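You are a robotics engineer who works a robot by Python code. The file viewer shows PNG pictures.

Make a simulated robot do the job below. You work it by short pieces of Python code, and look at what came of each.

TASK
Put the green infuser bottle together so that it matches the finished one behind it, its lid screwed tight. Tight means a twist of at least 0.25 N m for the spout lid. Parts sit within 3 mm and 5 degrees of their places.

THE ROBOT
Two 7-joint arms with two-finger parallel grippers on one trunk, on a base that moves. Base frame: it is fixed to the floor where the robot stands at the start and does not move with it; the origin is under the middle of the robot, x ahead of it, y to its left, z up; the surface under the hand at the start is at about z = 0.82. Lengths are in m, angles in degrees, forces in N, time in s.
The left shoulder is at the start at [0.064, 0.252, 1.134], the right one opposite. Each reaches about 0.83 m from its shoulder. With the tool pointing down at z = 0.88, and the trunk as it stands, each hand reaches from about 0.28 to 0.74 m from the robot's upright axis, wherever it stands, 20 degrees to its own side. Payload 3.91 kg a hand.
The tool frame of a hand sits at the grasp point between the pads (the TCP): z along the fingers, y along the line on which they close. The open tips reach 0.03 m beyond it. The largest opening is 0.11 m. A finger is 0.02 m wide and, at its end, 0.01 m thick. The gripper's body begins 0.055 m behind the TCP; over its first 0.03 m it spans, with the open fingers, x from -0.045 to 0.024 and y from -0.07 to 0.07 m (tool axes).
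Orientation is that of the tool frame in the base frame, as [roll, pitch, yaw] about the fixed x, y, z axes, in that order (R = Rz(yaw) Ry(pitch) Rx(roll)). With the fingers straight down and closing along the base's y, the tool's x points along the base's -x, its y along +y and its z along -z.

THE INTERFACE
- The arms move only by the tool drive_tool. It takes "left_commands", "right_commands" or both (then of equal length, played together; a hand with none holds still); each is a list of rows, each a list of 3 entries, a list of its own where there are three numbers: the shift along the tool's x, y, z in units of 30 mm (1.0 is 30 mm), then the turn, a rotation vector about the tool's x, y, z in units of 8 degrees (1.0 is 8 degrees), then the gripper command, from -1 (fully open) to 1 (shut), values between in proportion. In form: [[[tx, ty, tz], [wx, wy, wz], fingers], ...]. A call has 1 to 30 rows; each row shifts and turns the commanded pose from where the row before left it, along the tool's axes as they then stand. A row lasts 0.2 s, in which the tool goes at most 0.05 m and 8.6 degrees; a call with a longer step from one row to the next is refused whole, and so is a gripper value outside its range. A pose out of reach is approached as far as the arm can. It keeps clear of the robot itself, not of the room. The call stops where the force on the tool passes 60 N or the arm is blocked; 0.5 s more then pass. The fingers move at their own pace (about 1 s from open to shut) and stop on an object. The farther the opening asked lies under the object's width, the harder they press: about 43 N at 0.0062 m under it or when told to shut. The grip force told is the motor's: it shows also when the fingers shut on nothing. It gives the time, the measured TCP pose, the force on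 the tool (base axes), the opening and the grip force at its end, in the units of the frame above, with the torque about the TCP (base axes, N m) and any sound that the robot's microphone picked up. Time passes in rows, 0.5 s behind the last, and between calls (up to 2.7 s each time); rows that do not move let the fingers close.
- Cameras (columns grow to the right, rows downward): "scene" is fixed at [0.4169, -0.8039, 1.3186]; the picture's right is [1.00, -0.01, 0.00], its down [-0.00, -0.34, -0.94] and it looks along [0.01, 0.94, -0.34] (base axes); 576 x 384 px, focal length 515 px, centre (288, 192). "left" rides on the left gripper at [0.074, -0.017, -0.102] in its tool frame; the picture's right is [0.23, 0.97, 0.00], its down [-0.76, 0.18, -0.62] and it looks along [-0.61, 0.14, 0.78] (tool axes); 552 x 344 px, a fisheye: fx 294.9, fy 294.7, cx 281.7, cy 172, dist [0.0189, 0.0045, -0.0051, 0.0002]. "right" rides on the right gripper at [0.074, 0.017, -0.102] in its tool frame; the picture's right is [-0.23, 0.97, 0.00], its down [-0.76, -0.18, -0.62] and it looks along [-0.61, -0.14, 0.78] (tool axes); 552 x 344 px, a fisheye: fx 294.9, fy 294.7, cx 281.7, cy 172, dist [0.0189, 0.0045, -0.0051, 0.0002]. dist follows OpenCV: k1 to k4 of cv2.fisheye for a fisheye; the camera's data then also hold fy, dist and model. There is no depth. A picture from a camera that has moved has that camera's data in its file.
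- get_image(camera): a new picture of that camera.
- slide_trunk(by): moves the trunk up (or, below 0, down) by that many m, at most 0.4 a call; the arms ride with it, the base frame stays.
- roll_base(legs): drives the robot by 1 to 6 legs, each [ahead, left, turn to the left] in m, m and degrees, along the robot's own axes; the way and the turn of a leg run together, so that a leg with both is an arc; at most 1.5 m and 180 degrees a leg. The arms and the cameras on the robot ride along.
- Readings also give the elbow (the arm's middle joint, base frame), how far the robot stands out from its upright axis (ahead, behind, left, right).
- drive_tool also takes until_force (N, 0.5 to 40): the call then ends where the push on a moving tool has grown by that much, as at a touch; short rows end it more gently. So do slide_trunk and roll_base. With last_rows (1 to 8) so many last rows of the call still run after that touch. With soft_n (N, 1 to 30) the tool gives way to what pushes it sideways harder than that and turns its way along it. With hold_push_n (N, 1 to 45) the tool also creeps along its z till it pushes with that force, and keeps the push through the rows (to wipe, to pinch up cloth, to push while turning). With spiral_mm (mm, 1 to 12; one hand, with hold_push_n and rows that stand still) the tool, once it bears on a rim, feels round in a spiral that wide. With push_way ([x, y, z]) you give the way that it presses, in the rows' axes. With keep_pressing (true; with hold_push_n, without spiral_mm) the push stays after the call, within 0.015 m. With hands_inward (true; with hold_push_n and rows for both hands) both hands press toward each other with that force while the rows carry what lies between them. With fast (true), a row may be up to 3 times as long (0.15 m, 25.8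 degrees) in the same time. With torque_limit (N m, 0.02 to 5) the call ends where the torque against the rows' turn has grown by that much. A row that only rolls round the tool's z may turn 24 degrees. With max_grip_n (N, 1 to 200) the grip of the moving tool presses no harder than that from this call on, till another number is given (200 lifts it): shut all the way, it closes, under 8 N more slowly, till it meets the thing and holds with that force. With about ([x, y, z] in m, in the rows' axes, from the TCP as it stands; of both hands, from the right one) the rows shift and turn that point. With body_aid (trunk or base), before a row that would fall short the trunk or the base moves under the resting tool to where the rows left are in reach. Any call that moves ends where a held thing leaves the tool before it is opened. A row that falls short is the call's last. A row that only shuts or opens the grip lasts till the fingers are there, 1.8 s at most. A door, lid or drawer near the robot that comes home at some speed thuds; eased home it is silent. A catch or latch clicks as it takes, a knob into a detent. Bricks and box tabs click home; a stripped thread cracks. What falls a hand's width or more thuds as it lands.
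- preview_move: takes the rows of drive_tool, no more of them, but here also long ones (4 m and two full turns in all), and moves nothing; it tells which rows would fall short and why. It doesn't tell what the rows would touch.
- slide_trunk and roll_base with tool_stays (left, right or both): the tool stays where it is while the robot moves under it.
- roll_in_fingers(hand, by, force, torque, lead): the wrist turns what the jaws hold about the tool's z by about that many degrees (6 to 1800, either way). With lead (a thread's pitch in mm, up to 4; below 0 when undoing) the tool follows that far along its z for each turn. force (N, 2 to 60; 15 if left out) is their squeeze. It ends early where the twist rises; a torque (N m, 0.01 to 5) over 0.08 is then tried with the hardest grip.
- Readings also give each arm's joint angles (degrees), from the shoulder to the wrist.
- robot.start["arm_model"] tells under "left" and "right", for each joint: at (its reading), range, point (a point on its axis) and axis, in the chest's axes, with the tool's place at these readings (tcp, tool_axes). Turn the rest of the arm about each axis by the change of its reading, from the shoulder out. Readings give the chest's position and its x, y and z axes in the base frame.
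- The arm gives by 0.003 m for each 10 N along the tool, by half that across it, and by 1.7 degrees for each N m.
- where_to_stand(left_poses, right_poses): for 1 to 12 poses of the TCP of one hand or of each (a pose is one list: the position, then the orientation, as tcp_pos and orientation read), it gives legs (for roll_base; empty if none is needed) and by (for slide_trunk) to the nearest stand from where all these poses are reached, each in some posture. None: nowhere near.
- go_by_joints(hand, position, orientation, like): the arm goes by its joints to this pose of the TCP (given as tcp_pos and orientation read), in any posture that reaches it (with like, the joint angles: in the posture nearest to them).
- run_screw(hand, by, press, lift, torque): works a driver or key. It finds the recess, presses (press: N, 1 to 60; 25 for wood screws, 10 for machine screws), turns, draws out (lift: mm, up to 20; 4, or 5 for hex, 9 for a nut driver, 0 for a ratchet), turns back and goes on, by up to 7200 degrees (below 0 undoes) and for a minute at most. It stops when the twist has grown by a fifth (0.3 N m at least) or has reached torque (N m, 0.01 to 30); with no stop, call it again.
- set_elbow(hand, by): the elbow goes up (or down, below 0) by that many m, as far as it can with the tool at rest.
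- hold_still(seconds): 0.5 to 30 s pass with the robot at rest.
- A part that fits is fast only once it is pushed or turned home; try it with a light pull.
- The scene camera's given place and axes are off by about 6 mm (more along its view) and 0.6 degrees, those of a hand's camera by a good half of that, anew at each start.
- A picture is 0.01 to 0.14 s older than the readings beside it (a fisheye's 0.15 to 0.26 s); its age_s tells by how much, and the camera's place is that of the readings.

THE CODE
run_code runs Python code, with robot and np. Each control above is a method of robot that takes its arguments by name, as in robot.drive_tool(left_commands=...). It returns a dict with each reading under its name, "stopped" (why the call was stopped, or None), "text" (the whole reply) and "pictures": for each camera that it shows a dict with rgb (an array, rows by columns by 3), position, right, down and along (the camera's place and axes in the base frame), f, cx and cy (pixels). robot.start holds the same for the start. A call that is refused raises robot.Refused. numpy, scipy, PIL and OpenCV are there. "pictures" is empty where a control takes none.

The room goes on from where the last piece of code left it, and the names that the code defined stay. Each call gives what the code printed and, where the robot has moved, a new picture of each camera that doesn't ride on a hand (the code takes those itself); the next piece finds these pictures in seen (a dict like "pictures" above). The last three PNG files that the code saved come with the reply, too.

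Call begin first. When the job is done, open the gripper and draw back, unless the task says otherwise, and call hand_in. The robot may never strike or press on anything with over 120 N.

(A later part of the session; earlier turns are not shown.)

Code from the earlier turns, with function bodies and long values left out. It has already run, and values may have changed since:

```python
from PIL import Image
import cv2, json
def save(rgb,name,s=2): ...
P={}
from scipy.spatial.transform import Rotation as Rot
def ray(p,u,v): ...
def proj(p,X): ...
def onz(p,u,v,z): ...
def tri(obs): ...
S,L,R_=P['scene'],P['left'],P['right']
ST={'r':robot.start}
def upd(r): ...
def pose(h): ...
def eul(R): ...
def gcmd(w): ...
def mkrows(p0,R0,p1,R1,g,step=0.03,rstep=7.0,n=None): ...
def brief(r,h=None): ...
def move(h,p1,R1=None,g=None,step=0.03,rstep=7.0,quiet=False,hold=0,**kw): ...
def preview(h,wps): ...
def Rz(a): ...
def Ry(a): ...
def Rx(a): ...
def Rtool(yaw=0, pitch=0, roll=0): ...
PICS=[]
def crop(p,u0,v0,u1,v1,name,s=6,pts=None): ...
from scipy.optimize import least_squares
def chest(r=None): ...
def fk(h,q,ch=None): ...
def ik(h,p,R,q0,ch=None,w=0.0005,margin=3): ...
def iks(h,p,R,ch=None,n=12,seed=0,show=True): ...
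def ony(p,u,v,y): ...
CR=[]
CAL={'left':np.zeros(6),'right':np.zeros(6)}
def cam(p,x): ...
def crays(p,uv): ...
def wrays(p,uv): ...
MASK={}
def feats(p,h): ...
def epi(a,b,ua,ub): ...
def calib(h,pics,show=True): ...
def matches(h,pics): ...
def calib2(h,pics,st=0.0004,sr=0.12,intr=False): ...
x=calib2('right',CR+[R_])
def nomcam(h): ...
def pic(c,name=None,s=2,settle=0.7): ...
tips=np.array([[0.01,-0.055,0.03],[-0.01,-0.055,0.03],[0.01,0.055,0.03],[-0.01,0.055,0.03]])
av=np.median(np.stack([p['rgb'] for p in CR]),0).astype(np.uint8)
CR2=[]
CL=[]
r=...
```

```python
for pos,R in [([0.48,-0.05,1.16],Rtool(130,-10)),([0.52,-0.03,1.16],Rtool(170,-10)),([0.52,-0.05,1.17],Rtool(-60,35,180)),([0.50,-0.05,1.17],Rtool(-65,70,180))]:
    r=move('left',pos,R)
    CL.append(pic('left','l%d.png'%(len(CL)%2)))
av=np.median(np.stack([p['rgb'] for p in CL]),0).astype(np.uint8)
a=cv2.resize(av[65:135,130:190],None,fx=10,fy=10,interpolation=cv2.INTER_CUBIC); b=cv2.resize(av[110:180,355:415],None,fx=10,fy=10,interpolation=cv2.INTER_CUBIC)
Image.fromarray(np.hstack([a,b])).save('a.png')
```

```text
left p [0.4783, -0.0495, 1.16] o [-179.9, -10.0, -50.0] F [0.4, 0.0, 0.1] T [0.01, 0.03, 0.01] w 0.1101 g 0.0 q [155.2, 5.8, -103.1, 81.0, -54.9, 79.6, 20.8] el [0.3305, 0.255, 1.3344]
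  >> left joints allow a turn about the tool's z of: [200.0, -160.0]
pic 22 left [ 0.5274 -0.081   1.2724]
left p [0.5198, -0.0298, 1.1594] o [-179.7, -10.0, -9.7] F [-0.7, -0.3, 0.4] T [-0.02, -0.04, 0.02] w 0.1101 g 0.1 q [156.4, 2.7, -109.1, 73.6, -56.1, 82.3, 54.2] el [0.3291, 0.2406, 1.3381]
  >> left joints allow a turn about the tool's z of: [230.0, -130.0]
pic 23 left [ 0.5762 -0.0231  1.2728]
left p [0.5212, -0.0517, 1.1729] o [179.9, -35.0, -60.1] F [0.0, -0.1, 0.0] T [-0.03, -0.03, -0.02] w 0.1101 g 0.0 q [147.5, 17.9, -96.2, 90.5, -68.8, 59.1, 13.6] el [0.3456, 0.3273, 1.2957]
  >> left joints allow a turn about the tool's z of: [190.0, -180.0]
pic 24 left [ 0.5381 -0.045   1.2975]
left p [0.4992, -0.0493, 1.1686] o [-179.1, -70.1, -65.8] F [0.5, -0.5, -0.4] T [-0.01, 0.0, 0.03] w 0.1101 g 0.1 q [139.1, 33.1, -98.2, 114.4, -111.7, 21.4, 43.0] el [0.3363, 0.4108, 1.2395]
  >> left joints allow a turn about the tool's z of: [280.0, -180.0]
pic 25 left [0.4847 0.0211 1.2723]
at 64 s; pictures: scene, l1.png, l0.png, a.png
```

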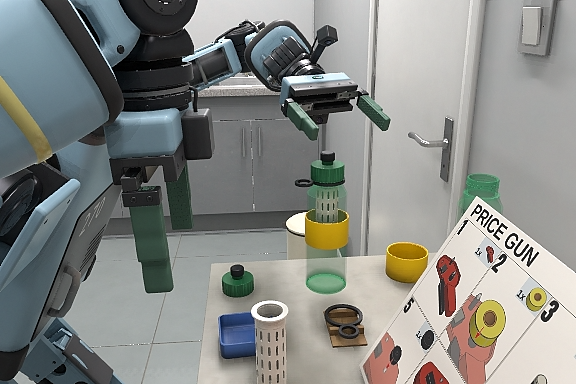

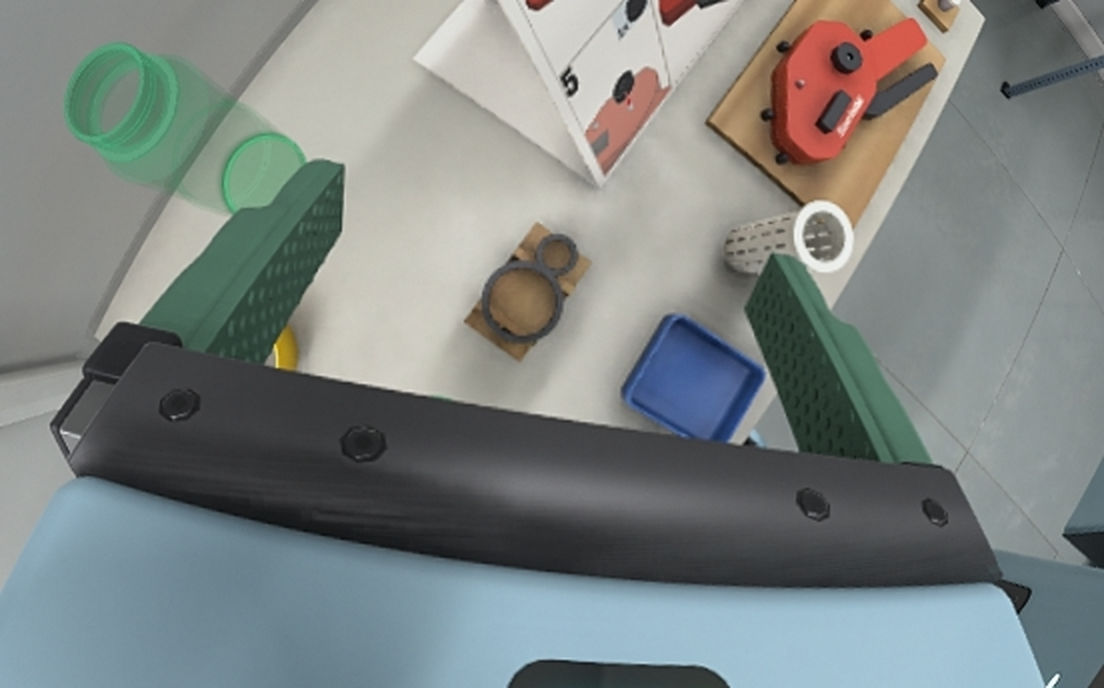

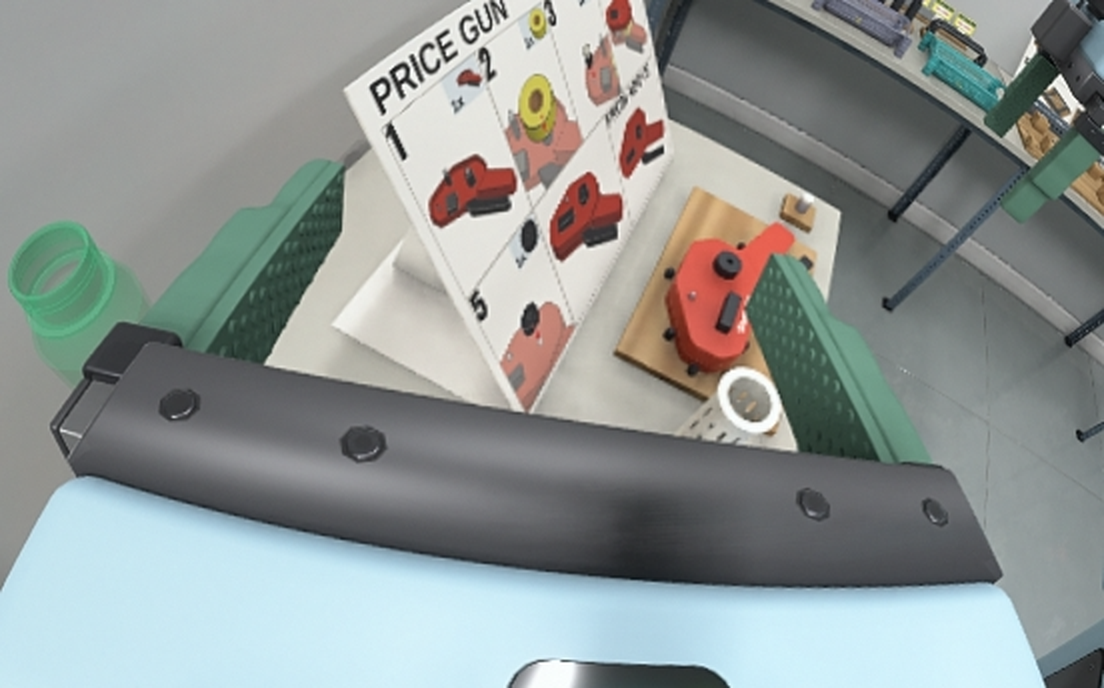

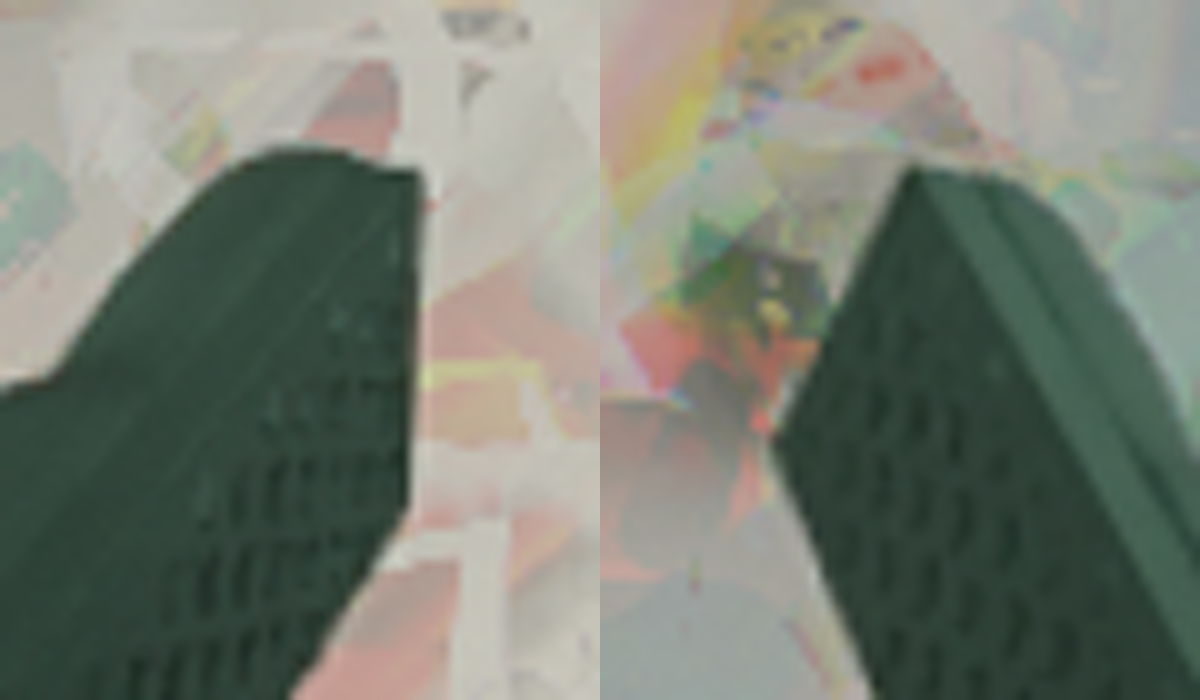

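```python
TIPUV={'right':np.array([(171.7,138.3),(185.5,166.2),(382.9,93.8),(384.7,126.8)]),'left':np.array([(171.9,81.3),(170.5,115.7),(385.3,125.8),(371.5,153.8)])}
def toolpose(p,h):
    # mean of the two noisy estimates of the tool's pose at a picture
    n=nomcam(h); Rn=np.stack([n['right'],n['down'],n['along']],1); Rc=np.stack([p['right'],p['down'],p['along']],1)
    R1=Rot.from_matrix(Rc@Rn.T).as_matrix(); p1=p['position']-R1@n['position']
    r=p.get('state',robot.start); p2=np.array(r[h+'_tcp_pos']); R2=Rot.from_euler('xyz',r[h+'_orientation'],degrees=True).as_matrix()
    return (p1+p2)/2, Rot.from_matrix(np.stack([R1,R2])).mean().as_matrix()
def place(c,tp,tR,p):
    q=dict(p); q['position']=tp+tR@c['position']
    for k in ('right','down','along'): q[k]=tR@c[k]
    return q
def tcam(h): return cam(nomcam(h),CAL[h])
def wcam(p,h=None):
    h=h or p['h']; return place(tcam(h),*toolpose(p,h),p)
def calib3(h,pics,st=0.0006,sr=0.12,sz=0.0015):
    M=matches(h,pics); n=len(pics); TP=[toolpose(p,h) for p in pics]
    sig=np.r_[[0.004]*3,[0.007]*3,[sz,0.001,0.0005],np.tile([st]*3+[np.radians(sr)]*3,n)]
    def cams(x):
        c=cam(nomcam(h),x[:6])
        return [place(c,TP[i][0]+x[9+6*i:12+6*i],cv2.Rodrigues(x[12+6*i:15+6*i])[0]@TP[i][1],p) for i,p in enumerate(pics)]
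    def tipres(x):
        T=tips+np.stack([np.sign(tips[:,0])*x[7],np.sign(tips[:,1])*x[8],np.ones(4)*x[6]],1)
        return (proj(cam(nomcam(h),x[:6]),T)-TIPUV[h]).ravel()
    def f(x):
        cs=cams(x); e=np.concatenate([epi(cs[i],cs[j],ua,ub) for i,j,ua,ub in M])/0.5
        e=np.sign(e)*np.sqrt(np.log1p(e**2))
        z=x/sig; z[9:]=np.sign(z[9:])*np.sqrt(5*np.log1p(z[9:]**2/5))
        return np.r_[e,z,tipres(x)/0.4]
    x0=np.zeros(9+6*n); x0[:6]=CAL[h]
    s=least_squares(f,x0,x_scale=sig,max_nfev=30)
    cs=cams(s.x); e=np.concatenate([epi(cs[i],cs[j],ua,ub) for i,j,ua,ub in M])
    cov=np.linalg.inv(s.jac.T@s.jac)
    print(h,'n',len(e),'cost',s.cost,'med',np.median(np.abs(e)),'t',s.x[:3]*1e3,'r',np.degrees(s.x[3:6]),'tip',s.x[6:9]*1e3,'sd',np.sqrt(np.diag(cov))[:7]*[1e3,1e3,1e3,57,57,57,1e3],'tipres',tipres(s.x))
    print(np.round(s.x[9:].reshape(n,6)*[1e3,1e3,1e3,57.3,57.3,57.3],2))
    for p,c in zip(pics,cs): p['ba']={k:c[k] for k in ('position','right','down','along')}
    return s.x[:6]
for p in CR+[R_]: p['h']='right'
for p in PICS[:4]+[L]: p['h']='left'
CAL['right']=x[:6].copy()
CAL['right']=calib3('right',[c for i,c in enumerate(CR) if i!=1]+[R_]+CR2)
CAL['left']=calib3('left',CL+[L]+PICS[:3])
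```

```text
right n 2503 cost 812.7525934865228 med 0.2543659168578289 t [ 1.1884 -0.8145  1.2333] r [0.2699 0.5689 0.2798] tip [-0.7159 -0.392   0.6563] sd [0.2254 0.7053 1.1596 0.0637 0.0713 0.0819 1.0611] tipres [-0.0441  0.1654  0.1032  0.0058 -0.0344 -0.1008 -0.2024  0.0159]
[[-0.12 -0.19  0.35 -0.15  0.05  0.05]
 [-0.18  0.28  0.7   0.03  0.07 -0.13]
 [-0.79  0.33  0.37 -0.04 -0.01 -0.03]
 [ 0.59 -1.64 -0.15  0.03 -0.14  0.06]
 [ 0.08  0.52 -0.27  0.05  0.03 -0.05]
 [ 0.08 -0.57 -0.26 -0.09  0.08  1.78]
 [ 0.4  -0.24 -1.92 -0.05 -0.23  0.1 ]
 [ 0.27 -0.11  0.53 -0.01 -0.07 -0.02]
 [-0.6   0.06 -0.17  0.01  0.05 -0.02]
 [-0.03  0.73 -0.29  0.05  0.01  0.08]
 [ 0.07  0.02 -0.27 -0.01 -0.04 -0.08]
 [ 0.08 -0.01  0.33  0.09  0.   -0.03]]
left n 832 cost 324.8938304681904 med 0.2755161839845238 t [0.22   4.2921 2.4396] r [-0.2076  0.3399  0.1594] tip [-0.7971 -0.3396  0.8022] sd [0.2137 0.5029 0.7898 0.0723 0.0596 0.0717 0.7473] tipres [ 0.1423  0.1686  0.0783 -0.2845 -0.1179 -0.1854 -0.0124  0.4394]
[[ 0.07 -0.56 -0.1  -0.09 -0.    0.05]
 [ 0.12  0.01  0.18 -0.06 -0.    0.05]
 [-0.01  0.29  0.14  0.01 -0.09 -0.01]
 [-0.42 -0.46  0.03 -0.01  0.14 -0.12]
 [-0.44 -0.1   0.02 -0.03  0.09  0.03]
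 [ 0.18  0.29 -0.07  0.08 -0.09 -0.05]
 [ 0.34  0.3   0.06  0.02 -0.07 -0.09]
 [-0.01 -0.09 -0.31  0.02  0.07 -0.08]
 [ 0.08  0.13  0.06  0.03 -0.06 -0.08]
 [-0.02 -0.04  0.   -0.02  0.04  0.08]
 [-1.28 -0.28 -0.03 -0.04  0.13  0.1 ]
 [ 0.26  0.26 -0.08  0.07  0.    0.02]
 [ 0.58  0.15  0.09  0.01 -0.15  0.21]]
at 64 s; pictures: none, as the robot has not moved
```

```python
move('left',[0.48,0.28,1.17],Rtool(-70,75,180))
SV=[]
move('left',[0.45,0.22,1.08],Rtool(-75,85,180)); SV.append(pic('left','l0.png'))
move('left',[0.45,0.22,0.98],Rtool(-75,100,180)); SV.append(pic('left','l1.png'))
move('left',[0.56,0.26,0.98],Rtool(-65,95,180)); SV.append(pic('left','l2.png'))
```

```text
left p [0.4798, 0.2793, 1.1707] o [178.8, -75.1, -69.2] F [-0.5, 0.3, -0.2] T [0.0, 0.01, 0.0] w 0.1101 g 0.1 q [113.8, 80.6, -71.6, 110.3, -30.1, 49.5, -54.9] el [0.1487, 0.5777, 1.1418]
  >> left joints allow a turn about the tool's z of: [120.0, -230.0]
left p [0.4496, 0.2185, 1.0776] o [-177.9, -85.0, -76.9] F [0.3, 0.6, 0.7] T [-0.03, 0.01, 0.01] w 0.1101 g 0.1 q [100.7, 80.4, -79.4, 120.4, -8.7, 35.0, -89.2] el [0.1466, 0.5739, 1.1139]
  >> left joints allow a turn about the tool's z of: [90.0, -280.0]
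pic 26 left [0.4424 0.3153 1.1619]
left p [0.4527, 0.2232, 0.9774] o [-0.6, -79.7, 105.7] F [-0.7, 0.0, 0.7] T [0.03, 0.02, -0.03] w 0.1101 g 0.1 q [75.5, 72.7, -75.4, 109.9, 16.6, 46.2, -130.2] el [0.1608, 0.5623, 1.055]
  >> left joints allow a turn about the tool's z of: [110.0, -320.0]
pic 27 left [0.4403 0.3349 1.0321]
left p [0.5604, 0.2588, 0.9808] o [0.2, -85.1, 114.6] F [-0.1, -0.9, 0.2] T [0.03, -0.03, -0.01] w 0.1101 g 0.0 q [86.0, 65.6, -78.2, 92.9, 12.8, 42.4, -120.1] el [0.2077, 0.5437, 1.0566]
  >> left joints allow a turn about the tool's z of: [100.0, -320.0]
pic 28 left [0.5302 0.3637 1.0458]
at 73 s; pictures: scene, l0.png, l1.png, l2.png
```

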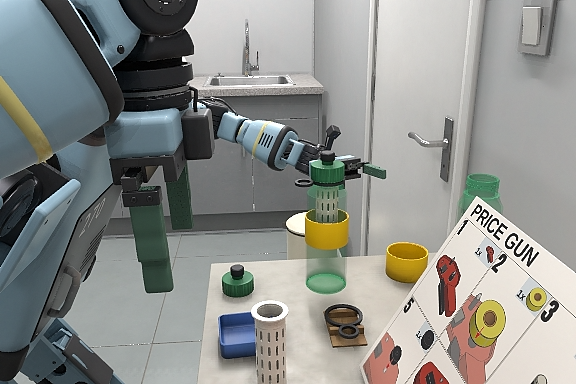

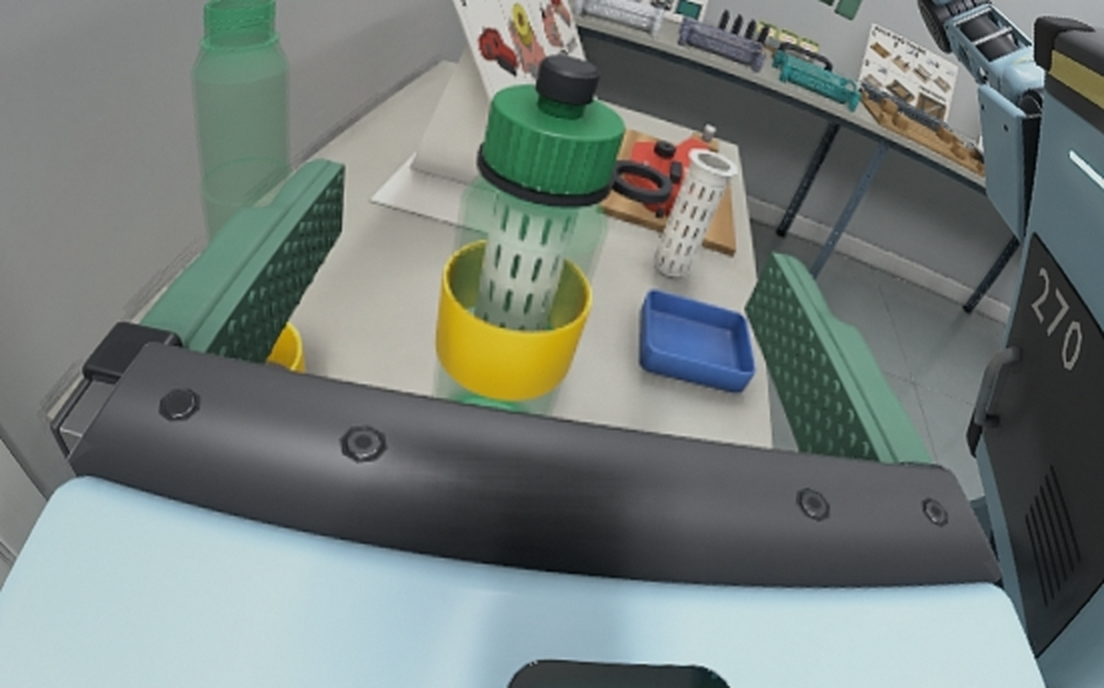

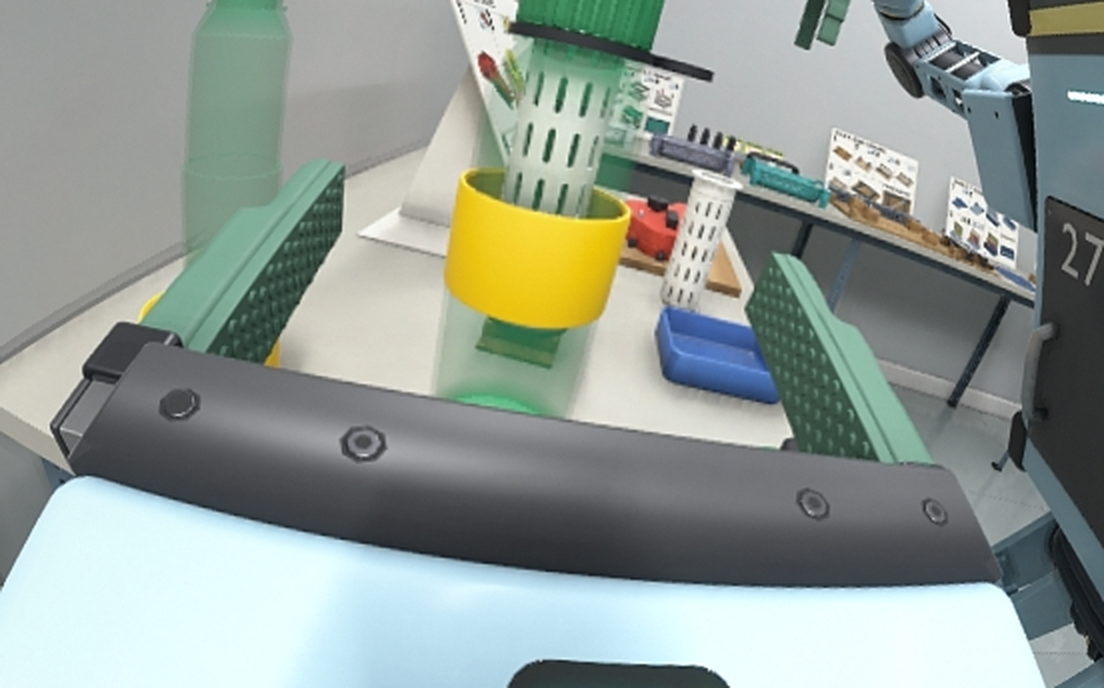

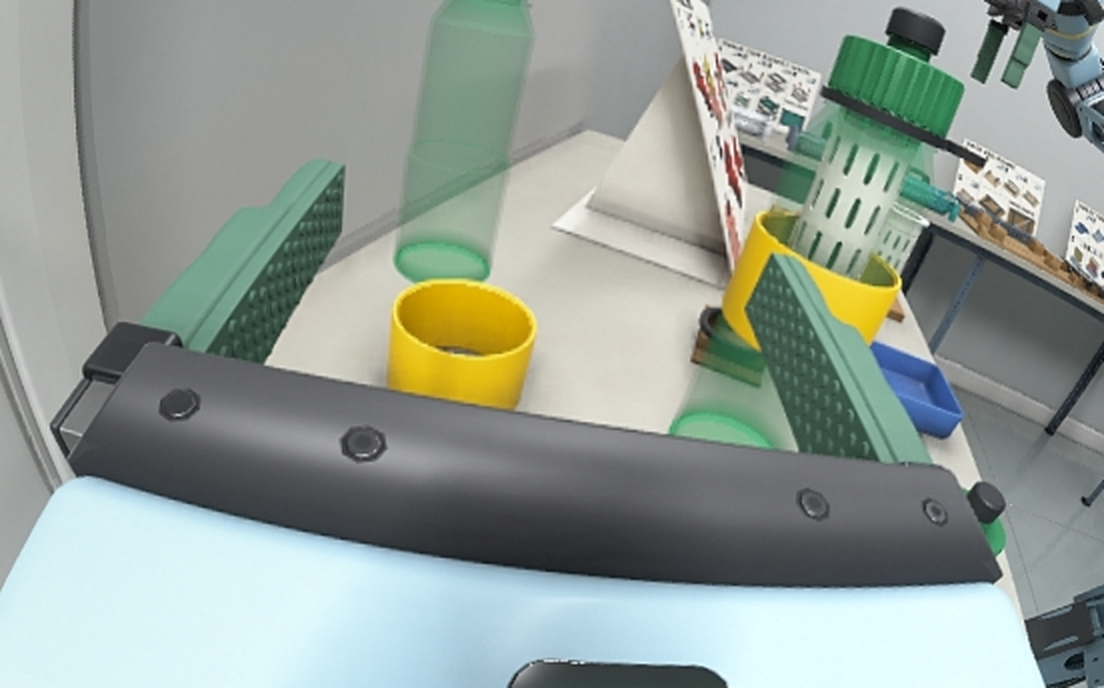

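```python
from scipy.ndimage import map_coordinates, gaussian_filter
def circ(c,r,a=None,R=None):
    if a is None: a=np.linspace(0,2*np.pi,72,endpoint=False)
    v=np.stack([np.cos(a)*r,np.sin(a)*r,0*a],1)
    if R is not None: v=v@R.T
    return np.array(c)+v
def W(p):
    if 'ba' in p: q=dict(p); q.update(p['ba']); return q
    return wcam(p)
def view(p,circles,name=None,s=6,box=None,pad=12,camf=None,ret=False,size=None):
    c=(camf or W)(p) if p.get('model') else p
    uv=np.vstack([proj(c,circ(cc,r)) for cc,r in circles]) if circles else np.zeros((0,2))
    if box is None: box=(int(uv[:,0].min()-pad),int(uv[:,1].min()-pad),int(uv[:,0].max()+pad),int(uv[:,1].max()+pad))
    u0,v0,u1,v1=box
    if size: s=size/max(u1-u0,v1-v0)
    im=Image.fromarray(p['rgb']).crop(box); im=np.array(im.resize((int((u1-u0)*s),int((v1-v0)*s)),Image.BICUBIC))
    for (u,v) in uv: cv2.circle(im,(int(round((u+0.5-u0)*s)),int(round((v+0.5-v0)*s))),1,(255,0,0),-1)
    if name: Image.fromarray(im).save(name)
    return im
def mosaic(ims,name,cols=3):
    H=max(i.shape[0] for i in ims); Wd=max(i.shape[1] for i in ims); rows=(len(ims)+cols-1)//cols
    o=np.zeros((H*rows,Wd*min(cols,len(ims)),3),np.uint8)
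    for k,i in enumerate(ims): o[k//cols*H:k//cols*H+i.shape[0],k%cols*Wd:k%cols*Wd+i.shape[1]]=i
    Image.fromarray(o).save(name)
CH={'gray':lambda a:a.mean(2),'yellow':lambda a:(a[...,0]+a[...,1])/2-a[...,2],'green':lambda a:a[...,1]-(a[...,0]+a[...,2])/2,'R':lambda a:a[...,0],'B':lambda a:a[...,2]}
def edgepts(p,c,cen,r,ch,pol,win=3,arc=None,mask=True,R=None,thr=2):
    # pol +1: channel grows outward, -1 falls outward, 2: ridge ; arc: 'near','far' half or None
    a=np.linspace(0,2*np.pi,90,endpoint=False)
    if arc is not None:
        d=c['position']-np.array(cen)
        if R is not None: d=R.T@d
        az=np.arctan2(d[1],d[0])
        if arc=='near': a=a[np.cos(a-az)>0.1]
        elif arc=='far': a=a[np.cos(a-az)<-0.1]
        else: a=a[arc(a,az)]
    uv=proj(c,circ(cen,r,a,R)); t=proj(c,circ(cen,r,a+0.01,R))-uv; t/=np.linalg.norm(t,axis=1)[:,None]
    n=np.stack([t[:,1],-t[:,0]],1); n*=np.sign(np.sum(n*(uv-proj(c,cen)),1))[:,None]
    img=gaussian_filter(CH[ch](p['rgb'].astype(float)),0.6)
    s=np.arange(-win,win+0.01,0.1); out=[]
    for k in range(len(a)):
        u,v=uv[k]
        if not(3<u<548 and 3<v<340): continue
        if mask is True and MASK[p['h']][int(v),int(u)]==0: continue
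        if isinstance(mask,np.ndarray) and mask[int(v),int(u)]==0: continue
        f=lambda o:map_coordinates(img,[v+(s+o)*n[k,1],u+(s+o)*n[k,0]],order=3 if False else 1,mode='nearest')
        g=(f(0.6)-f(-0.6))*pol if abs(pol)==1 else np.sign(pol)*(2*f(0)-f(1.5)-f(-1.5))
        g=gaussian_filter(g,3,mode='nearest'); i=np.argmax(g)
        if 0<i<len(s)-1 and g[i]>thr: out.append((a[k],*(uv[k]+s[i]*n[k]),*n[k]))
    return np.array(out).reshape(-1,5)
def fitcirc(pics,specs,x0,model,wins=(4,2.5,1.5),camf=None,mask=True,prior=None,R=None,verbose=True):
    # specs: list of (ch,pol,arc); model(x)-> list of (centre,r)
    cs=[(camf or W)(p) for p in pics]; x=np.array(x0,float)
    for win in wins:
        E=[(i,j,edgepts(p,cs[i],*model(x)[j],*sp[:2],win,sp[2],mask,R)) for i,p in enumerate(pics) for j,sp in enumerate(specs)]
        E=[e for e in E if len(e[2])]
        def f(x):
            m=model(x); e=[np.sum((proj(cs[i],circ(*m[j],d[:,0],R))-d[:,1:3])*d[:,3:5],1) for i,j,d in E]
            if prior is not None: e.append((x-x0)/np.array(prior)*0.3)
            return np.concatenate(e)
        s=least_squares(f,x,loss='cauchy',f_scale=0.5,x_scale=0.001); x=s.x
    if verbose: print(np.round(x,4),'n',len(s.fun),'med px',round(float(np.median(np.abs(s.fun))),2))
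    return x
one=lambda x:[(x[:3],x[3])]
print('ring outer / inner')
pp=CL+[PICS[1]]
RING=fitcirc(CL,[('R',1,'far'),('R',-1,'near')],[0.511,-0.066,0.834,0.0325,0.027],lambda x:[(x[:3],x[3]),(x[:3],x[4])])
LOOP=fitcirc(CL,[('R',1,'far'),('R',-1,'near')],[0.515,-0.113,0.834,0.017,0.012],lambda x:[(x[:3],x[3]),(x[:3],x[4])])
mosaic([view(p,[(RING[:3],RING[3]),(RING[:3],RING[4]),(LOOP[:3],LOOP[3]),(LOOP[:3],LOOP[4])],size=420) for p in CL[2:8]],'a.png')
print('basket')
BASK=fitcirc(CR[2:]+CR2,[('gray',-1,'far'),('gray',1,'near')],[0.397,-0.227,0.946,0.025,0.017],lambda x:[(x[:3],x[3]),(x[:3],x[4])])
mosaic([view(p,[(BASK[:3],BASK[3]),(BASK[:3],BASK[4])],size=420,pad=25) for p in [CR[2],CR[5],CR2[0],CL[7],SV[0],SV[1]]],'b.png')
```

```text
ring outer / inner
[ 0.5085 -0.0595  0.8365  0.0326  0.0251] n 606 med px 0.27
[ 0.5118 -0.1052  0.8398  0.0164  0.0109] n 630 med px 0.22
basket
[ 0.3959 -0.2273  0.9497  0.0216  0.0191] n 155 med px 0.54
at 73 s; pictures: a.png, b.png
```

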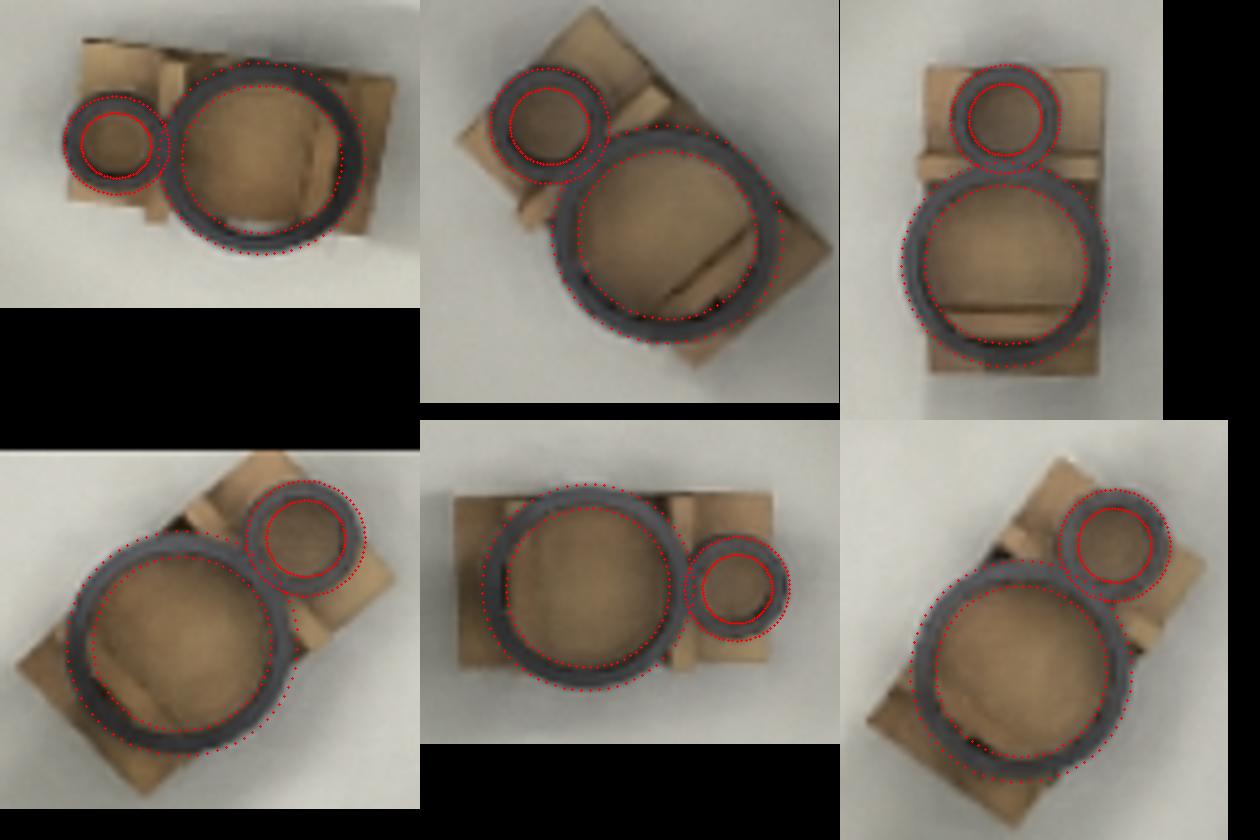

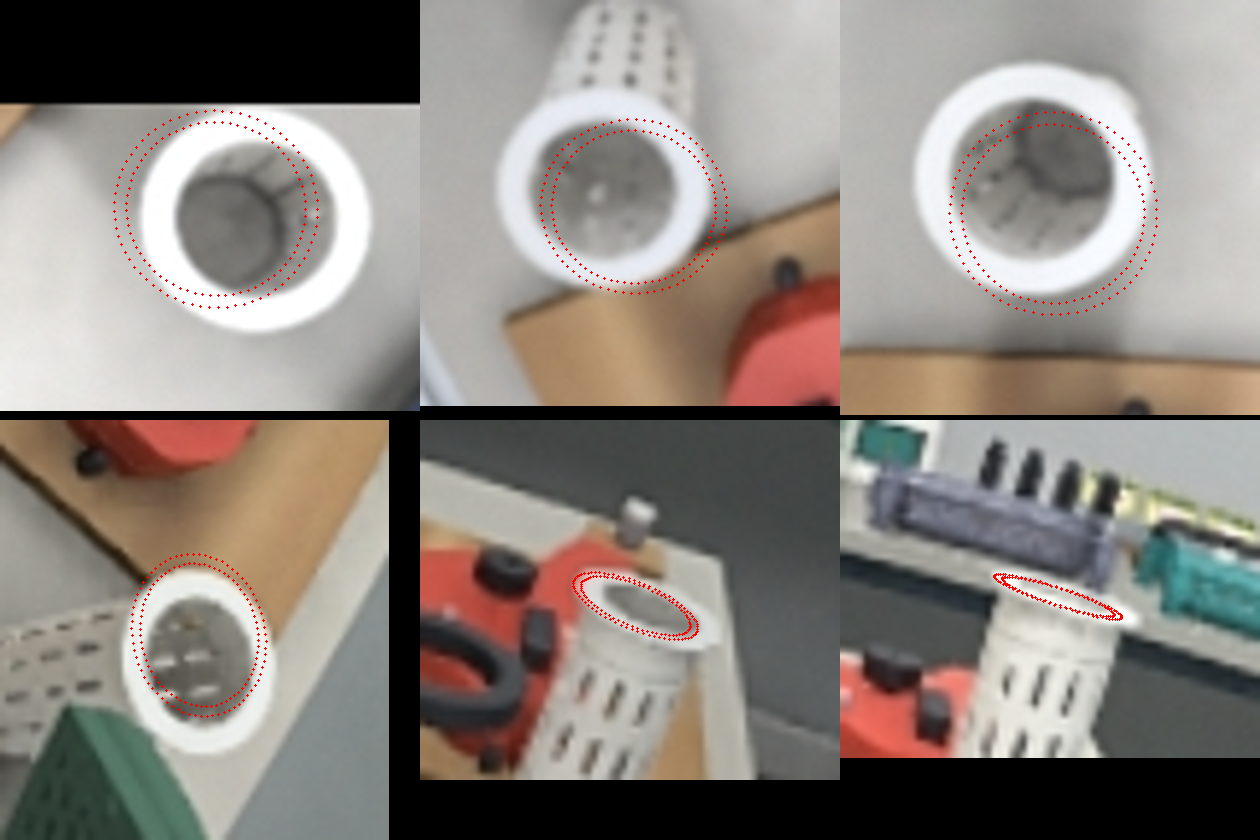

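```python
two=lambda x:[(x[:3],x[3]),(x[:3],x[4])]
print('basket')
BASK=fitcirc(CR[2:]+CR2,[('gray',-1,'far'),('gray',1,'near')],[0.3915,-0.222,0.948,0.0245,0.017],two,wins=(5,3,2))
BASK2=fitcirc(CL+SV[:2],[('gray',-1,'far'),('gray',1,'near')],BASK,two,wins=(3,2))
print('sleeve')
sp=[PICS[0],PICS[1],L,SV[2]]
SLV=fitcirc(sp,[('yellow',-1,'far'),('yellow',1,'near')],[0.652,0.113,0.87,0.041,0.038],two,wins=(6,3,2))
SLV=fitcirc(sp,[('yellow',-1,'far'),('yellow',1,lambda a,az:np.cos(a-az)>0.3)],SLV,two,wins=(3,2))
print('mouth')
mp=[PICS[0],CL[7],CL[8],CL[4],SV[0]]
X,_=tri([(W(PICS[0]),187,177),(W(CL[7]),53,47),(W(CL[8]),25,132)]); print(X,_)
MOUTH=fitcirc(mp,[('green',-1,'far')],[*X,0.025],one,wins=(4,3,2))
X,_=tri([(W(PICS[0]),219.5,100),(W(CL[4]),93,105.5),(W(SV[2]),221,131)]); print('base',X,_)
mosaic([view(p,two(BASK),size=420,pad=25) for p in [CR[5],CL[7],SV[1]]]+[view(p,two(SLV),size=420,pad=15) for p in [PICS[0],L,SV[2]]],'a.png')
mosaic([view(p,one(MOUTH),size=420,pad=22) for p in mp],'b.png')
crop(SV[0],200,15,350,205,'c.png',6)
```

```text
basket
[ 0.3914 -0.2202  0.9528  0.0243  0.0167] n 768 med px 0.2
[ 0.392  -0.2202  0.9533  0.0239  0.0174] n 509 med px 0.21
sleeve
[0.653  0.1154 0.867  0.041  0.036 ] n 324 med px 0.38
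[0.6533 0.1154 0.8674 0.0408 0.0365] n 308 med px 0.33
mouth
[0.7358 0.0001 1.0556] [array([0.2, 0.7]), array([0.4, 0.8]), array([ 0.3, -0.4])]
[ 0.739  -0.0001  1.0576  0.0248] n 100 med px 0.11
base [ 0.7385 -0.0014  0.8246] [array([-0.2, -0.2]), array([-0.6,  0.2]), array([0.2, 0.4])]
at 73 s; pictures: a.png, b.png, c.png
```

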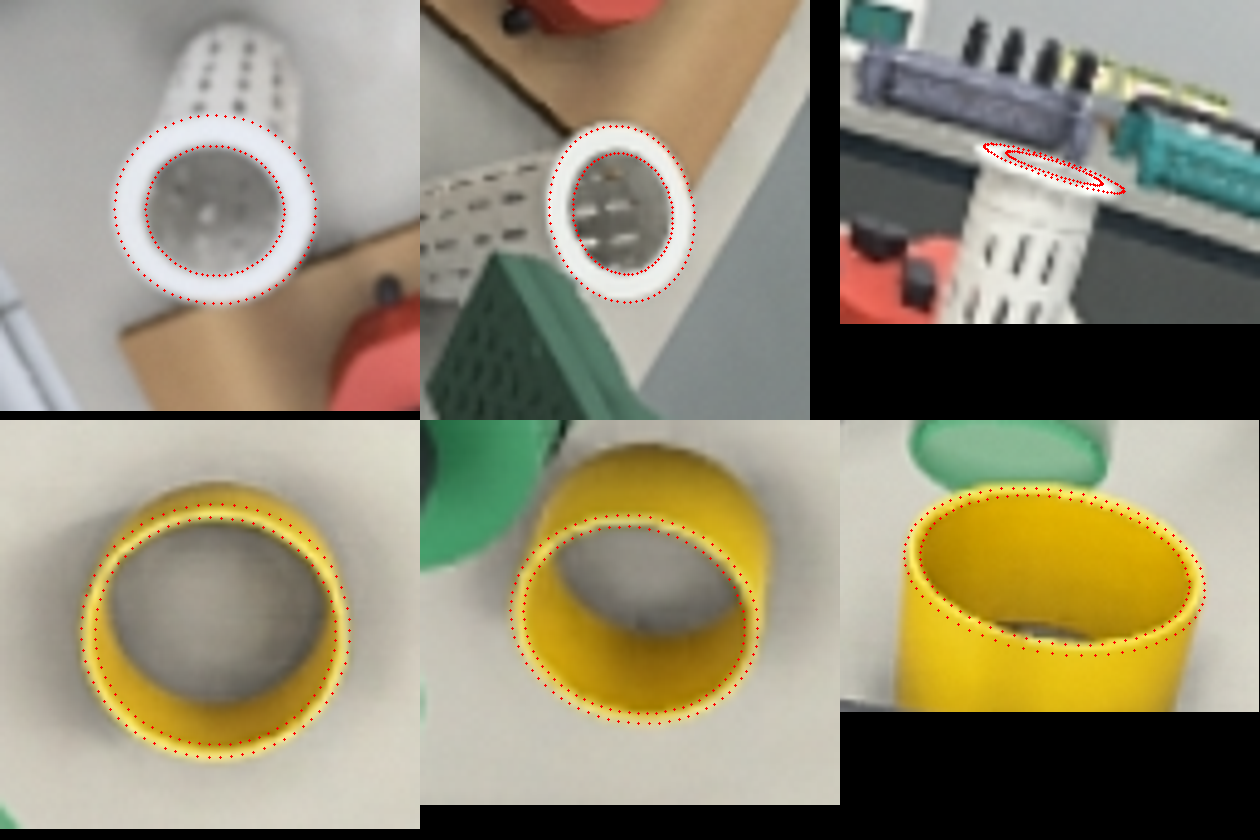

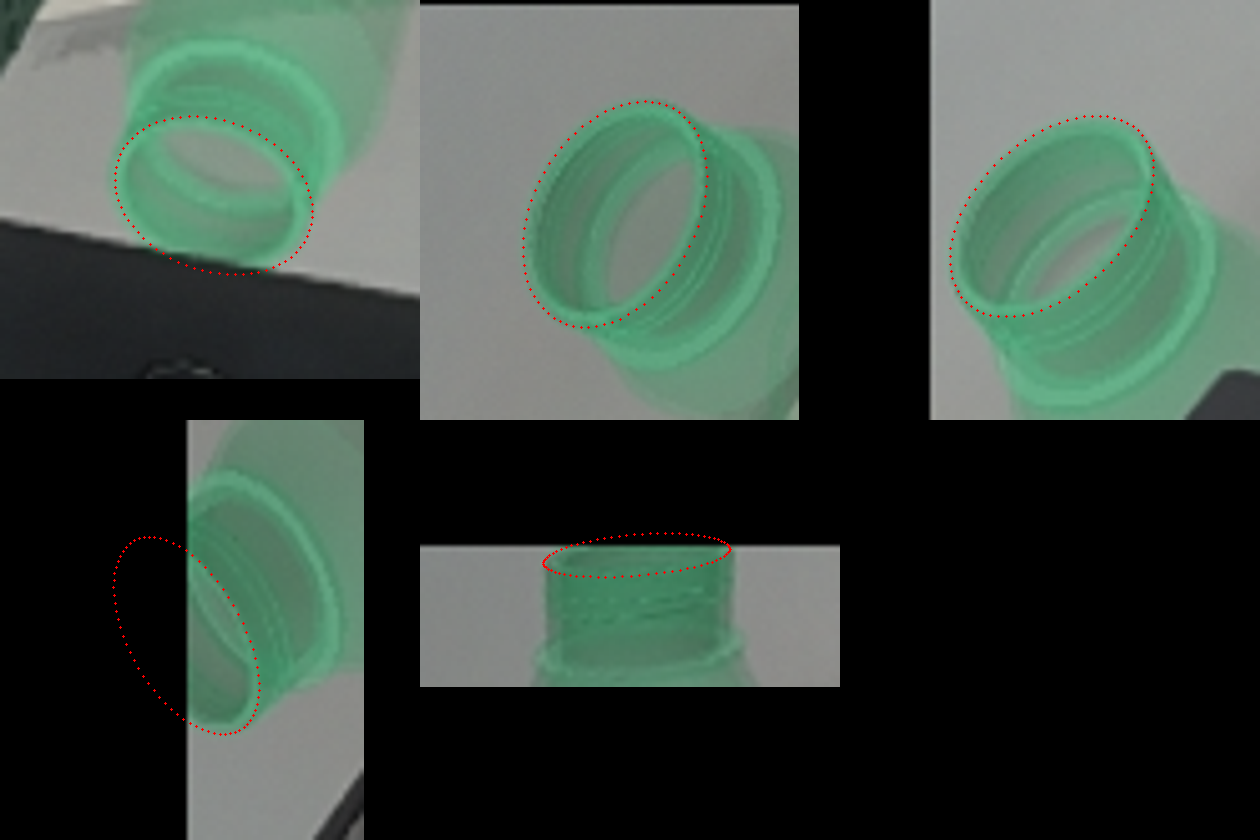

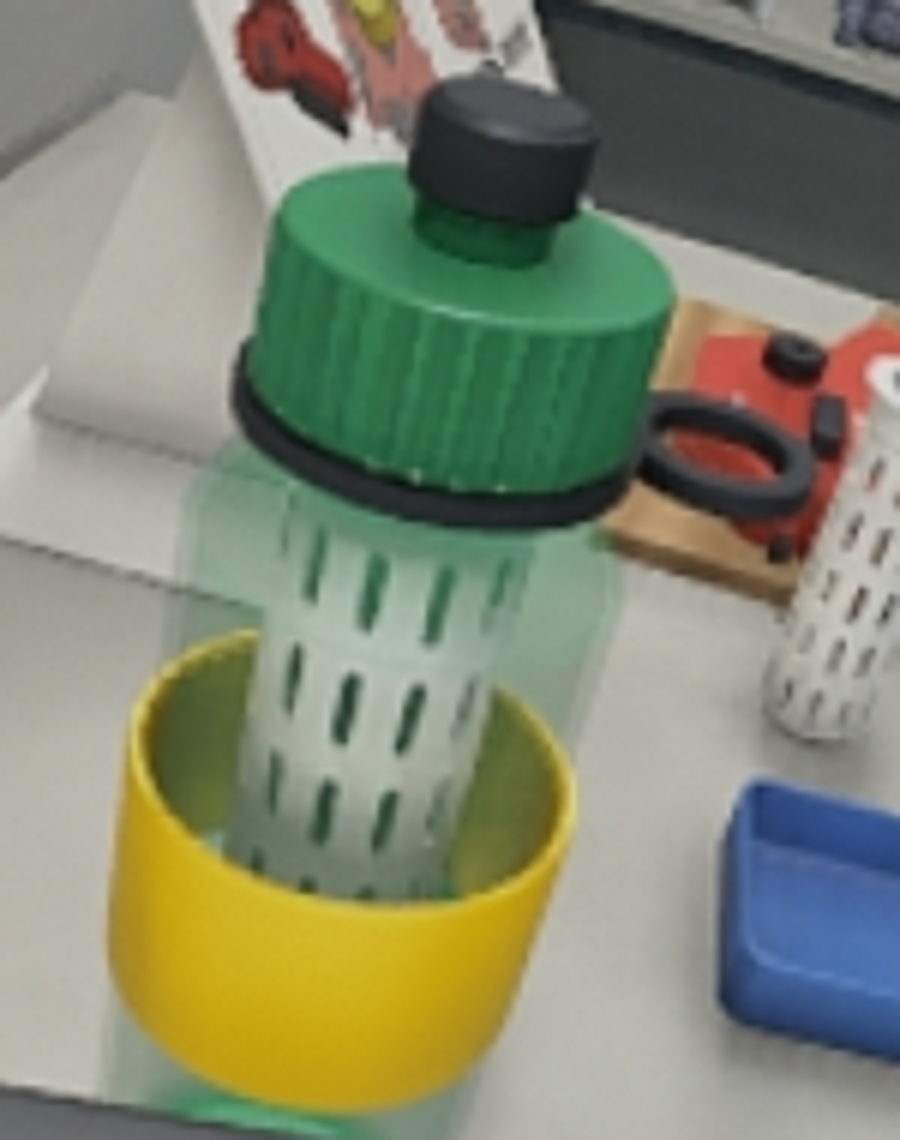

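```python
X,_=tri([(W(SV[0]),284.5,33),(W(SV[2]),459,8),(W(L),183,119)]); print('spout top',X,_)
mp=SV+[L,CL[3],CL[4]]
print('model sleeve top,bottom')
MS=fitcirc(SV[:2]+[CL[3],CL[4],L],[('yellow',1,lambda a,az:np.cos(a-az)>0.4),('yellow',-1,lambda a,az:np.cos(a-az)>0.1)],[X[0],X[1],0.968,0.92,0.0375,0.0405],lambda x:[([x[0],x[1],x[2]],x[4]),([x[0],x[1],x[3]],x[5])],wins=(6,3,2))
print('model lid top, ring bottom')
ML=fitcirc([SV[0],SV[2],L],[('green',-1,'far')],[MS[0],MS[1],1.061,0.03],one,wins=(4,3,2),prior=[0.001,0.001,0.01,0.01])
MR=fitcirc(SV,[('gray',1,lambda a,az:np.cos(a-az)>0.2)],[MS[0],MS[1],1.028,0.032],one,wins=(4,3,2),prior=[0.001,0.001,0.01,0.001])
cs=[([MS[0],MS[1],MS[2]],MS[4]),([MS[0],MS[1],MS[3]],MS[5])]+one(ML)+one(MR)
mosaic([view(p,cs,size=800,pad=20) for p in SV[:2]],'a.png')
print('lid')
X,_=tri([(W(CL[3]),391,92),(W(CL[4]),331.5,172.5),(W(PICS[2]),151,47)]); print(X,_)
lp=[CL[3],CL[4],PICS[2],PICS[3],CL[5],CL[6]]
LID=fitcirc(lp,[('green',-1,'far'),('green',-1,'near')],[X[0],X[1],0.85,0.82,0.03],lambda x:[([x[0],x[1],x[2]],x[4]),([x[0],x[1],x[3]],x[4])],wins=(4,3,2))
mosaic([view(p,[(LID[:3],LID[4]),([LID[0],LID[1],LID[3]],LID[4])],size=420,pad=12) for p in lp],'b.png')
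bx,by=0.7387,-0.0005
cs=[([bx,by,z],r) for z,r in [(0.82,0.0385),(0.92,0.0385),(1.005,0.036),(1.028,0.028),(1.057,0.0245)]]
mosaic([view(p,cs,size=800,pad=10) for p in [SV[2],SV[0]]],'c.png')
```

```text
spout top [0.488  0.0735 1.0839] [array([0.8, 0.6]), array([1. , 1.5]), array([-0.4,  2.4])]
model sleeve top,bottom
[0.4891 0.0732 0.9644 0.9144 0.0377 0.0394] n 352 med px 0.21
model lid top, ring bottom
[0.4886 0.0727 1.0637 0.029 ] n 55 med px 0.11
[0.4899 0.0663 1.029  0.0326] n 76 med px 0.19
lid
[0.3202 0.0619 0.863 ] [array([-0.2, -0.3]), array([0.5, 0.2]), array([0.1, 0.7])]
[0.3207 0.0624 0.8472 0.8183 0.0285] n 454 med px 0.23
at 73 s; pictures: a.png, b.png, c.png
```

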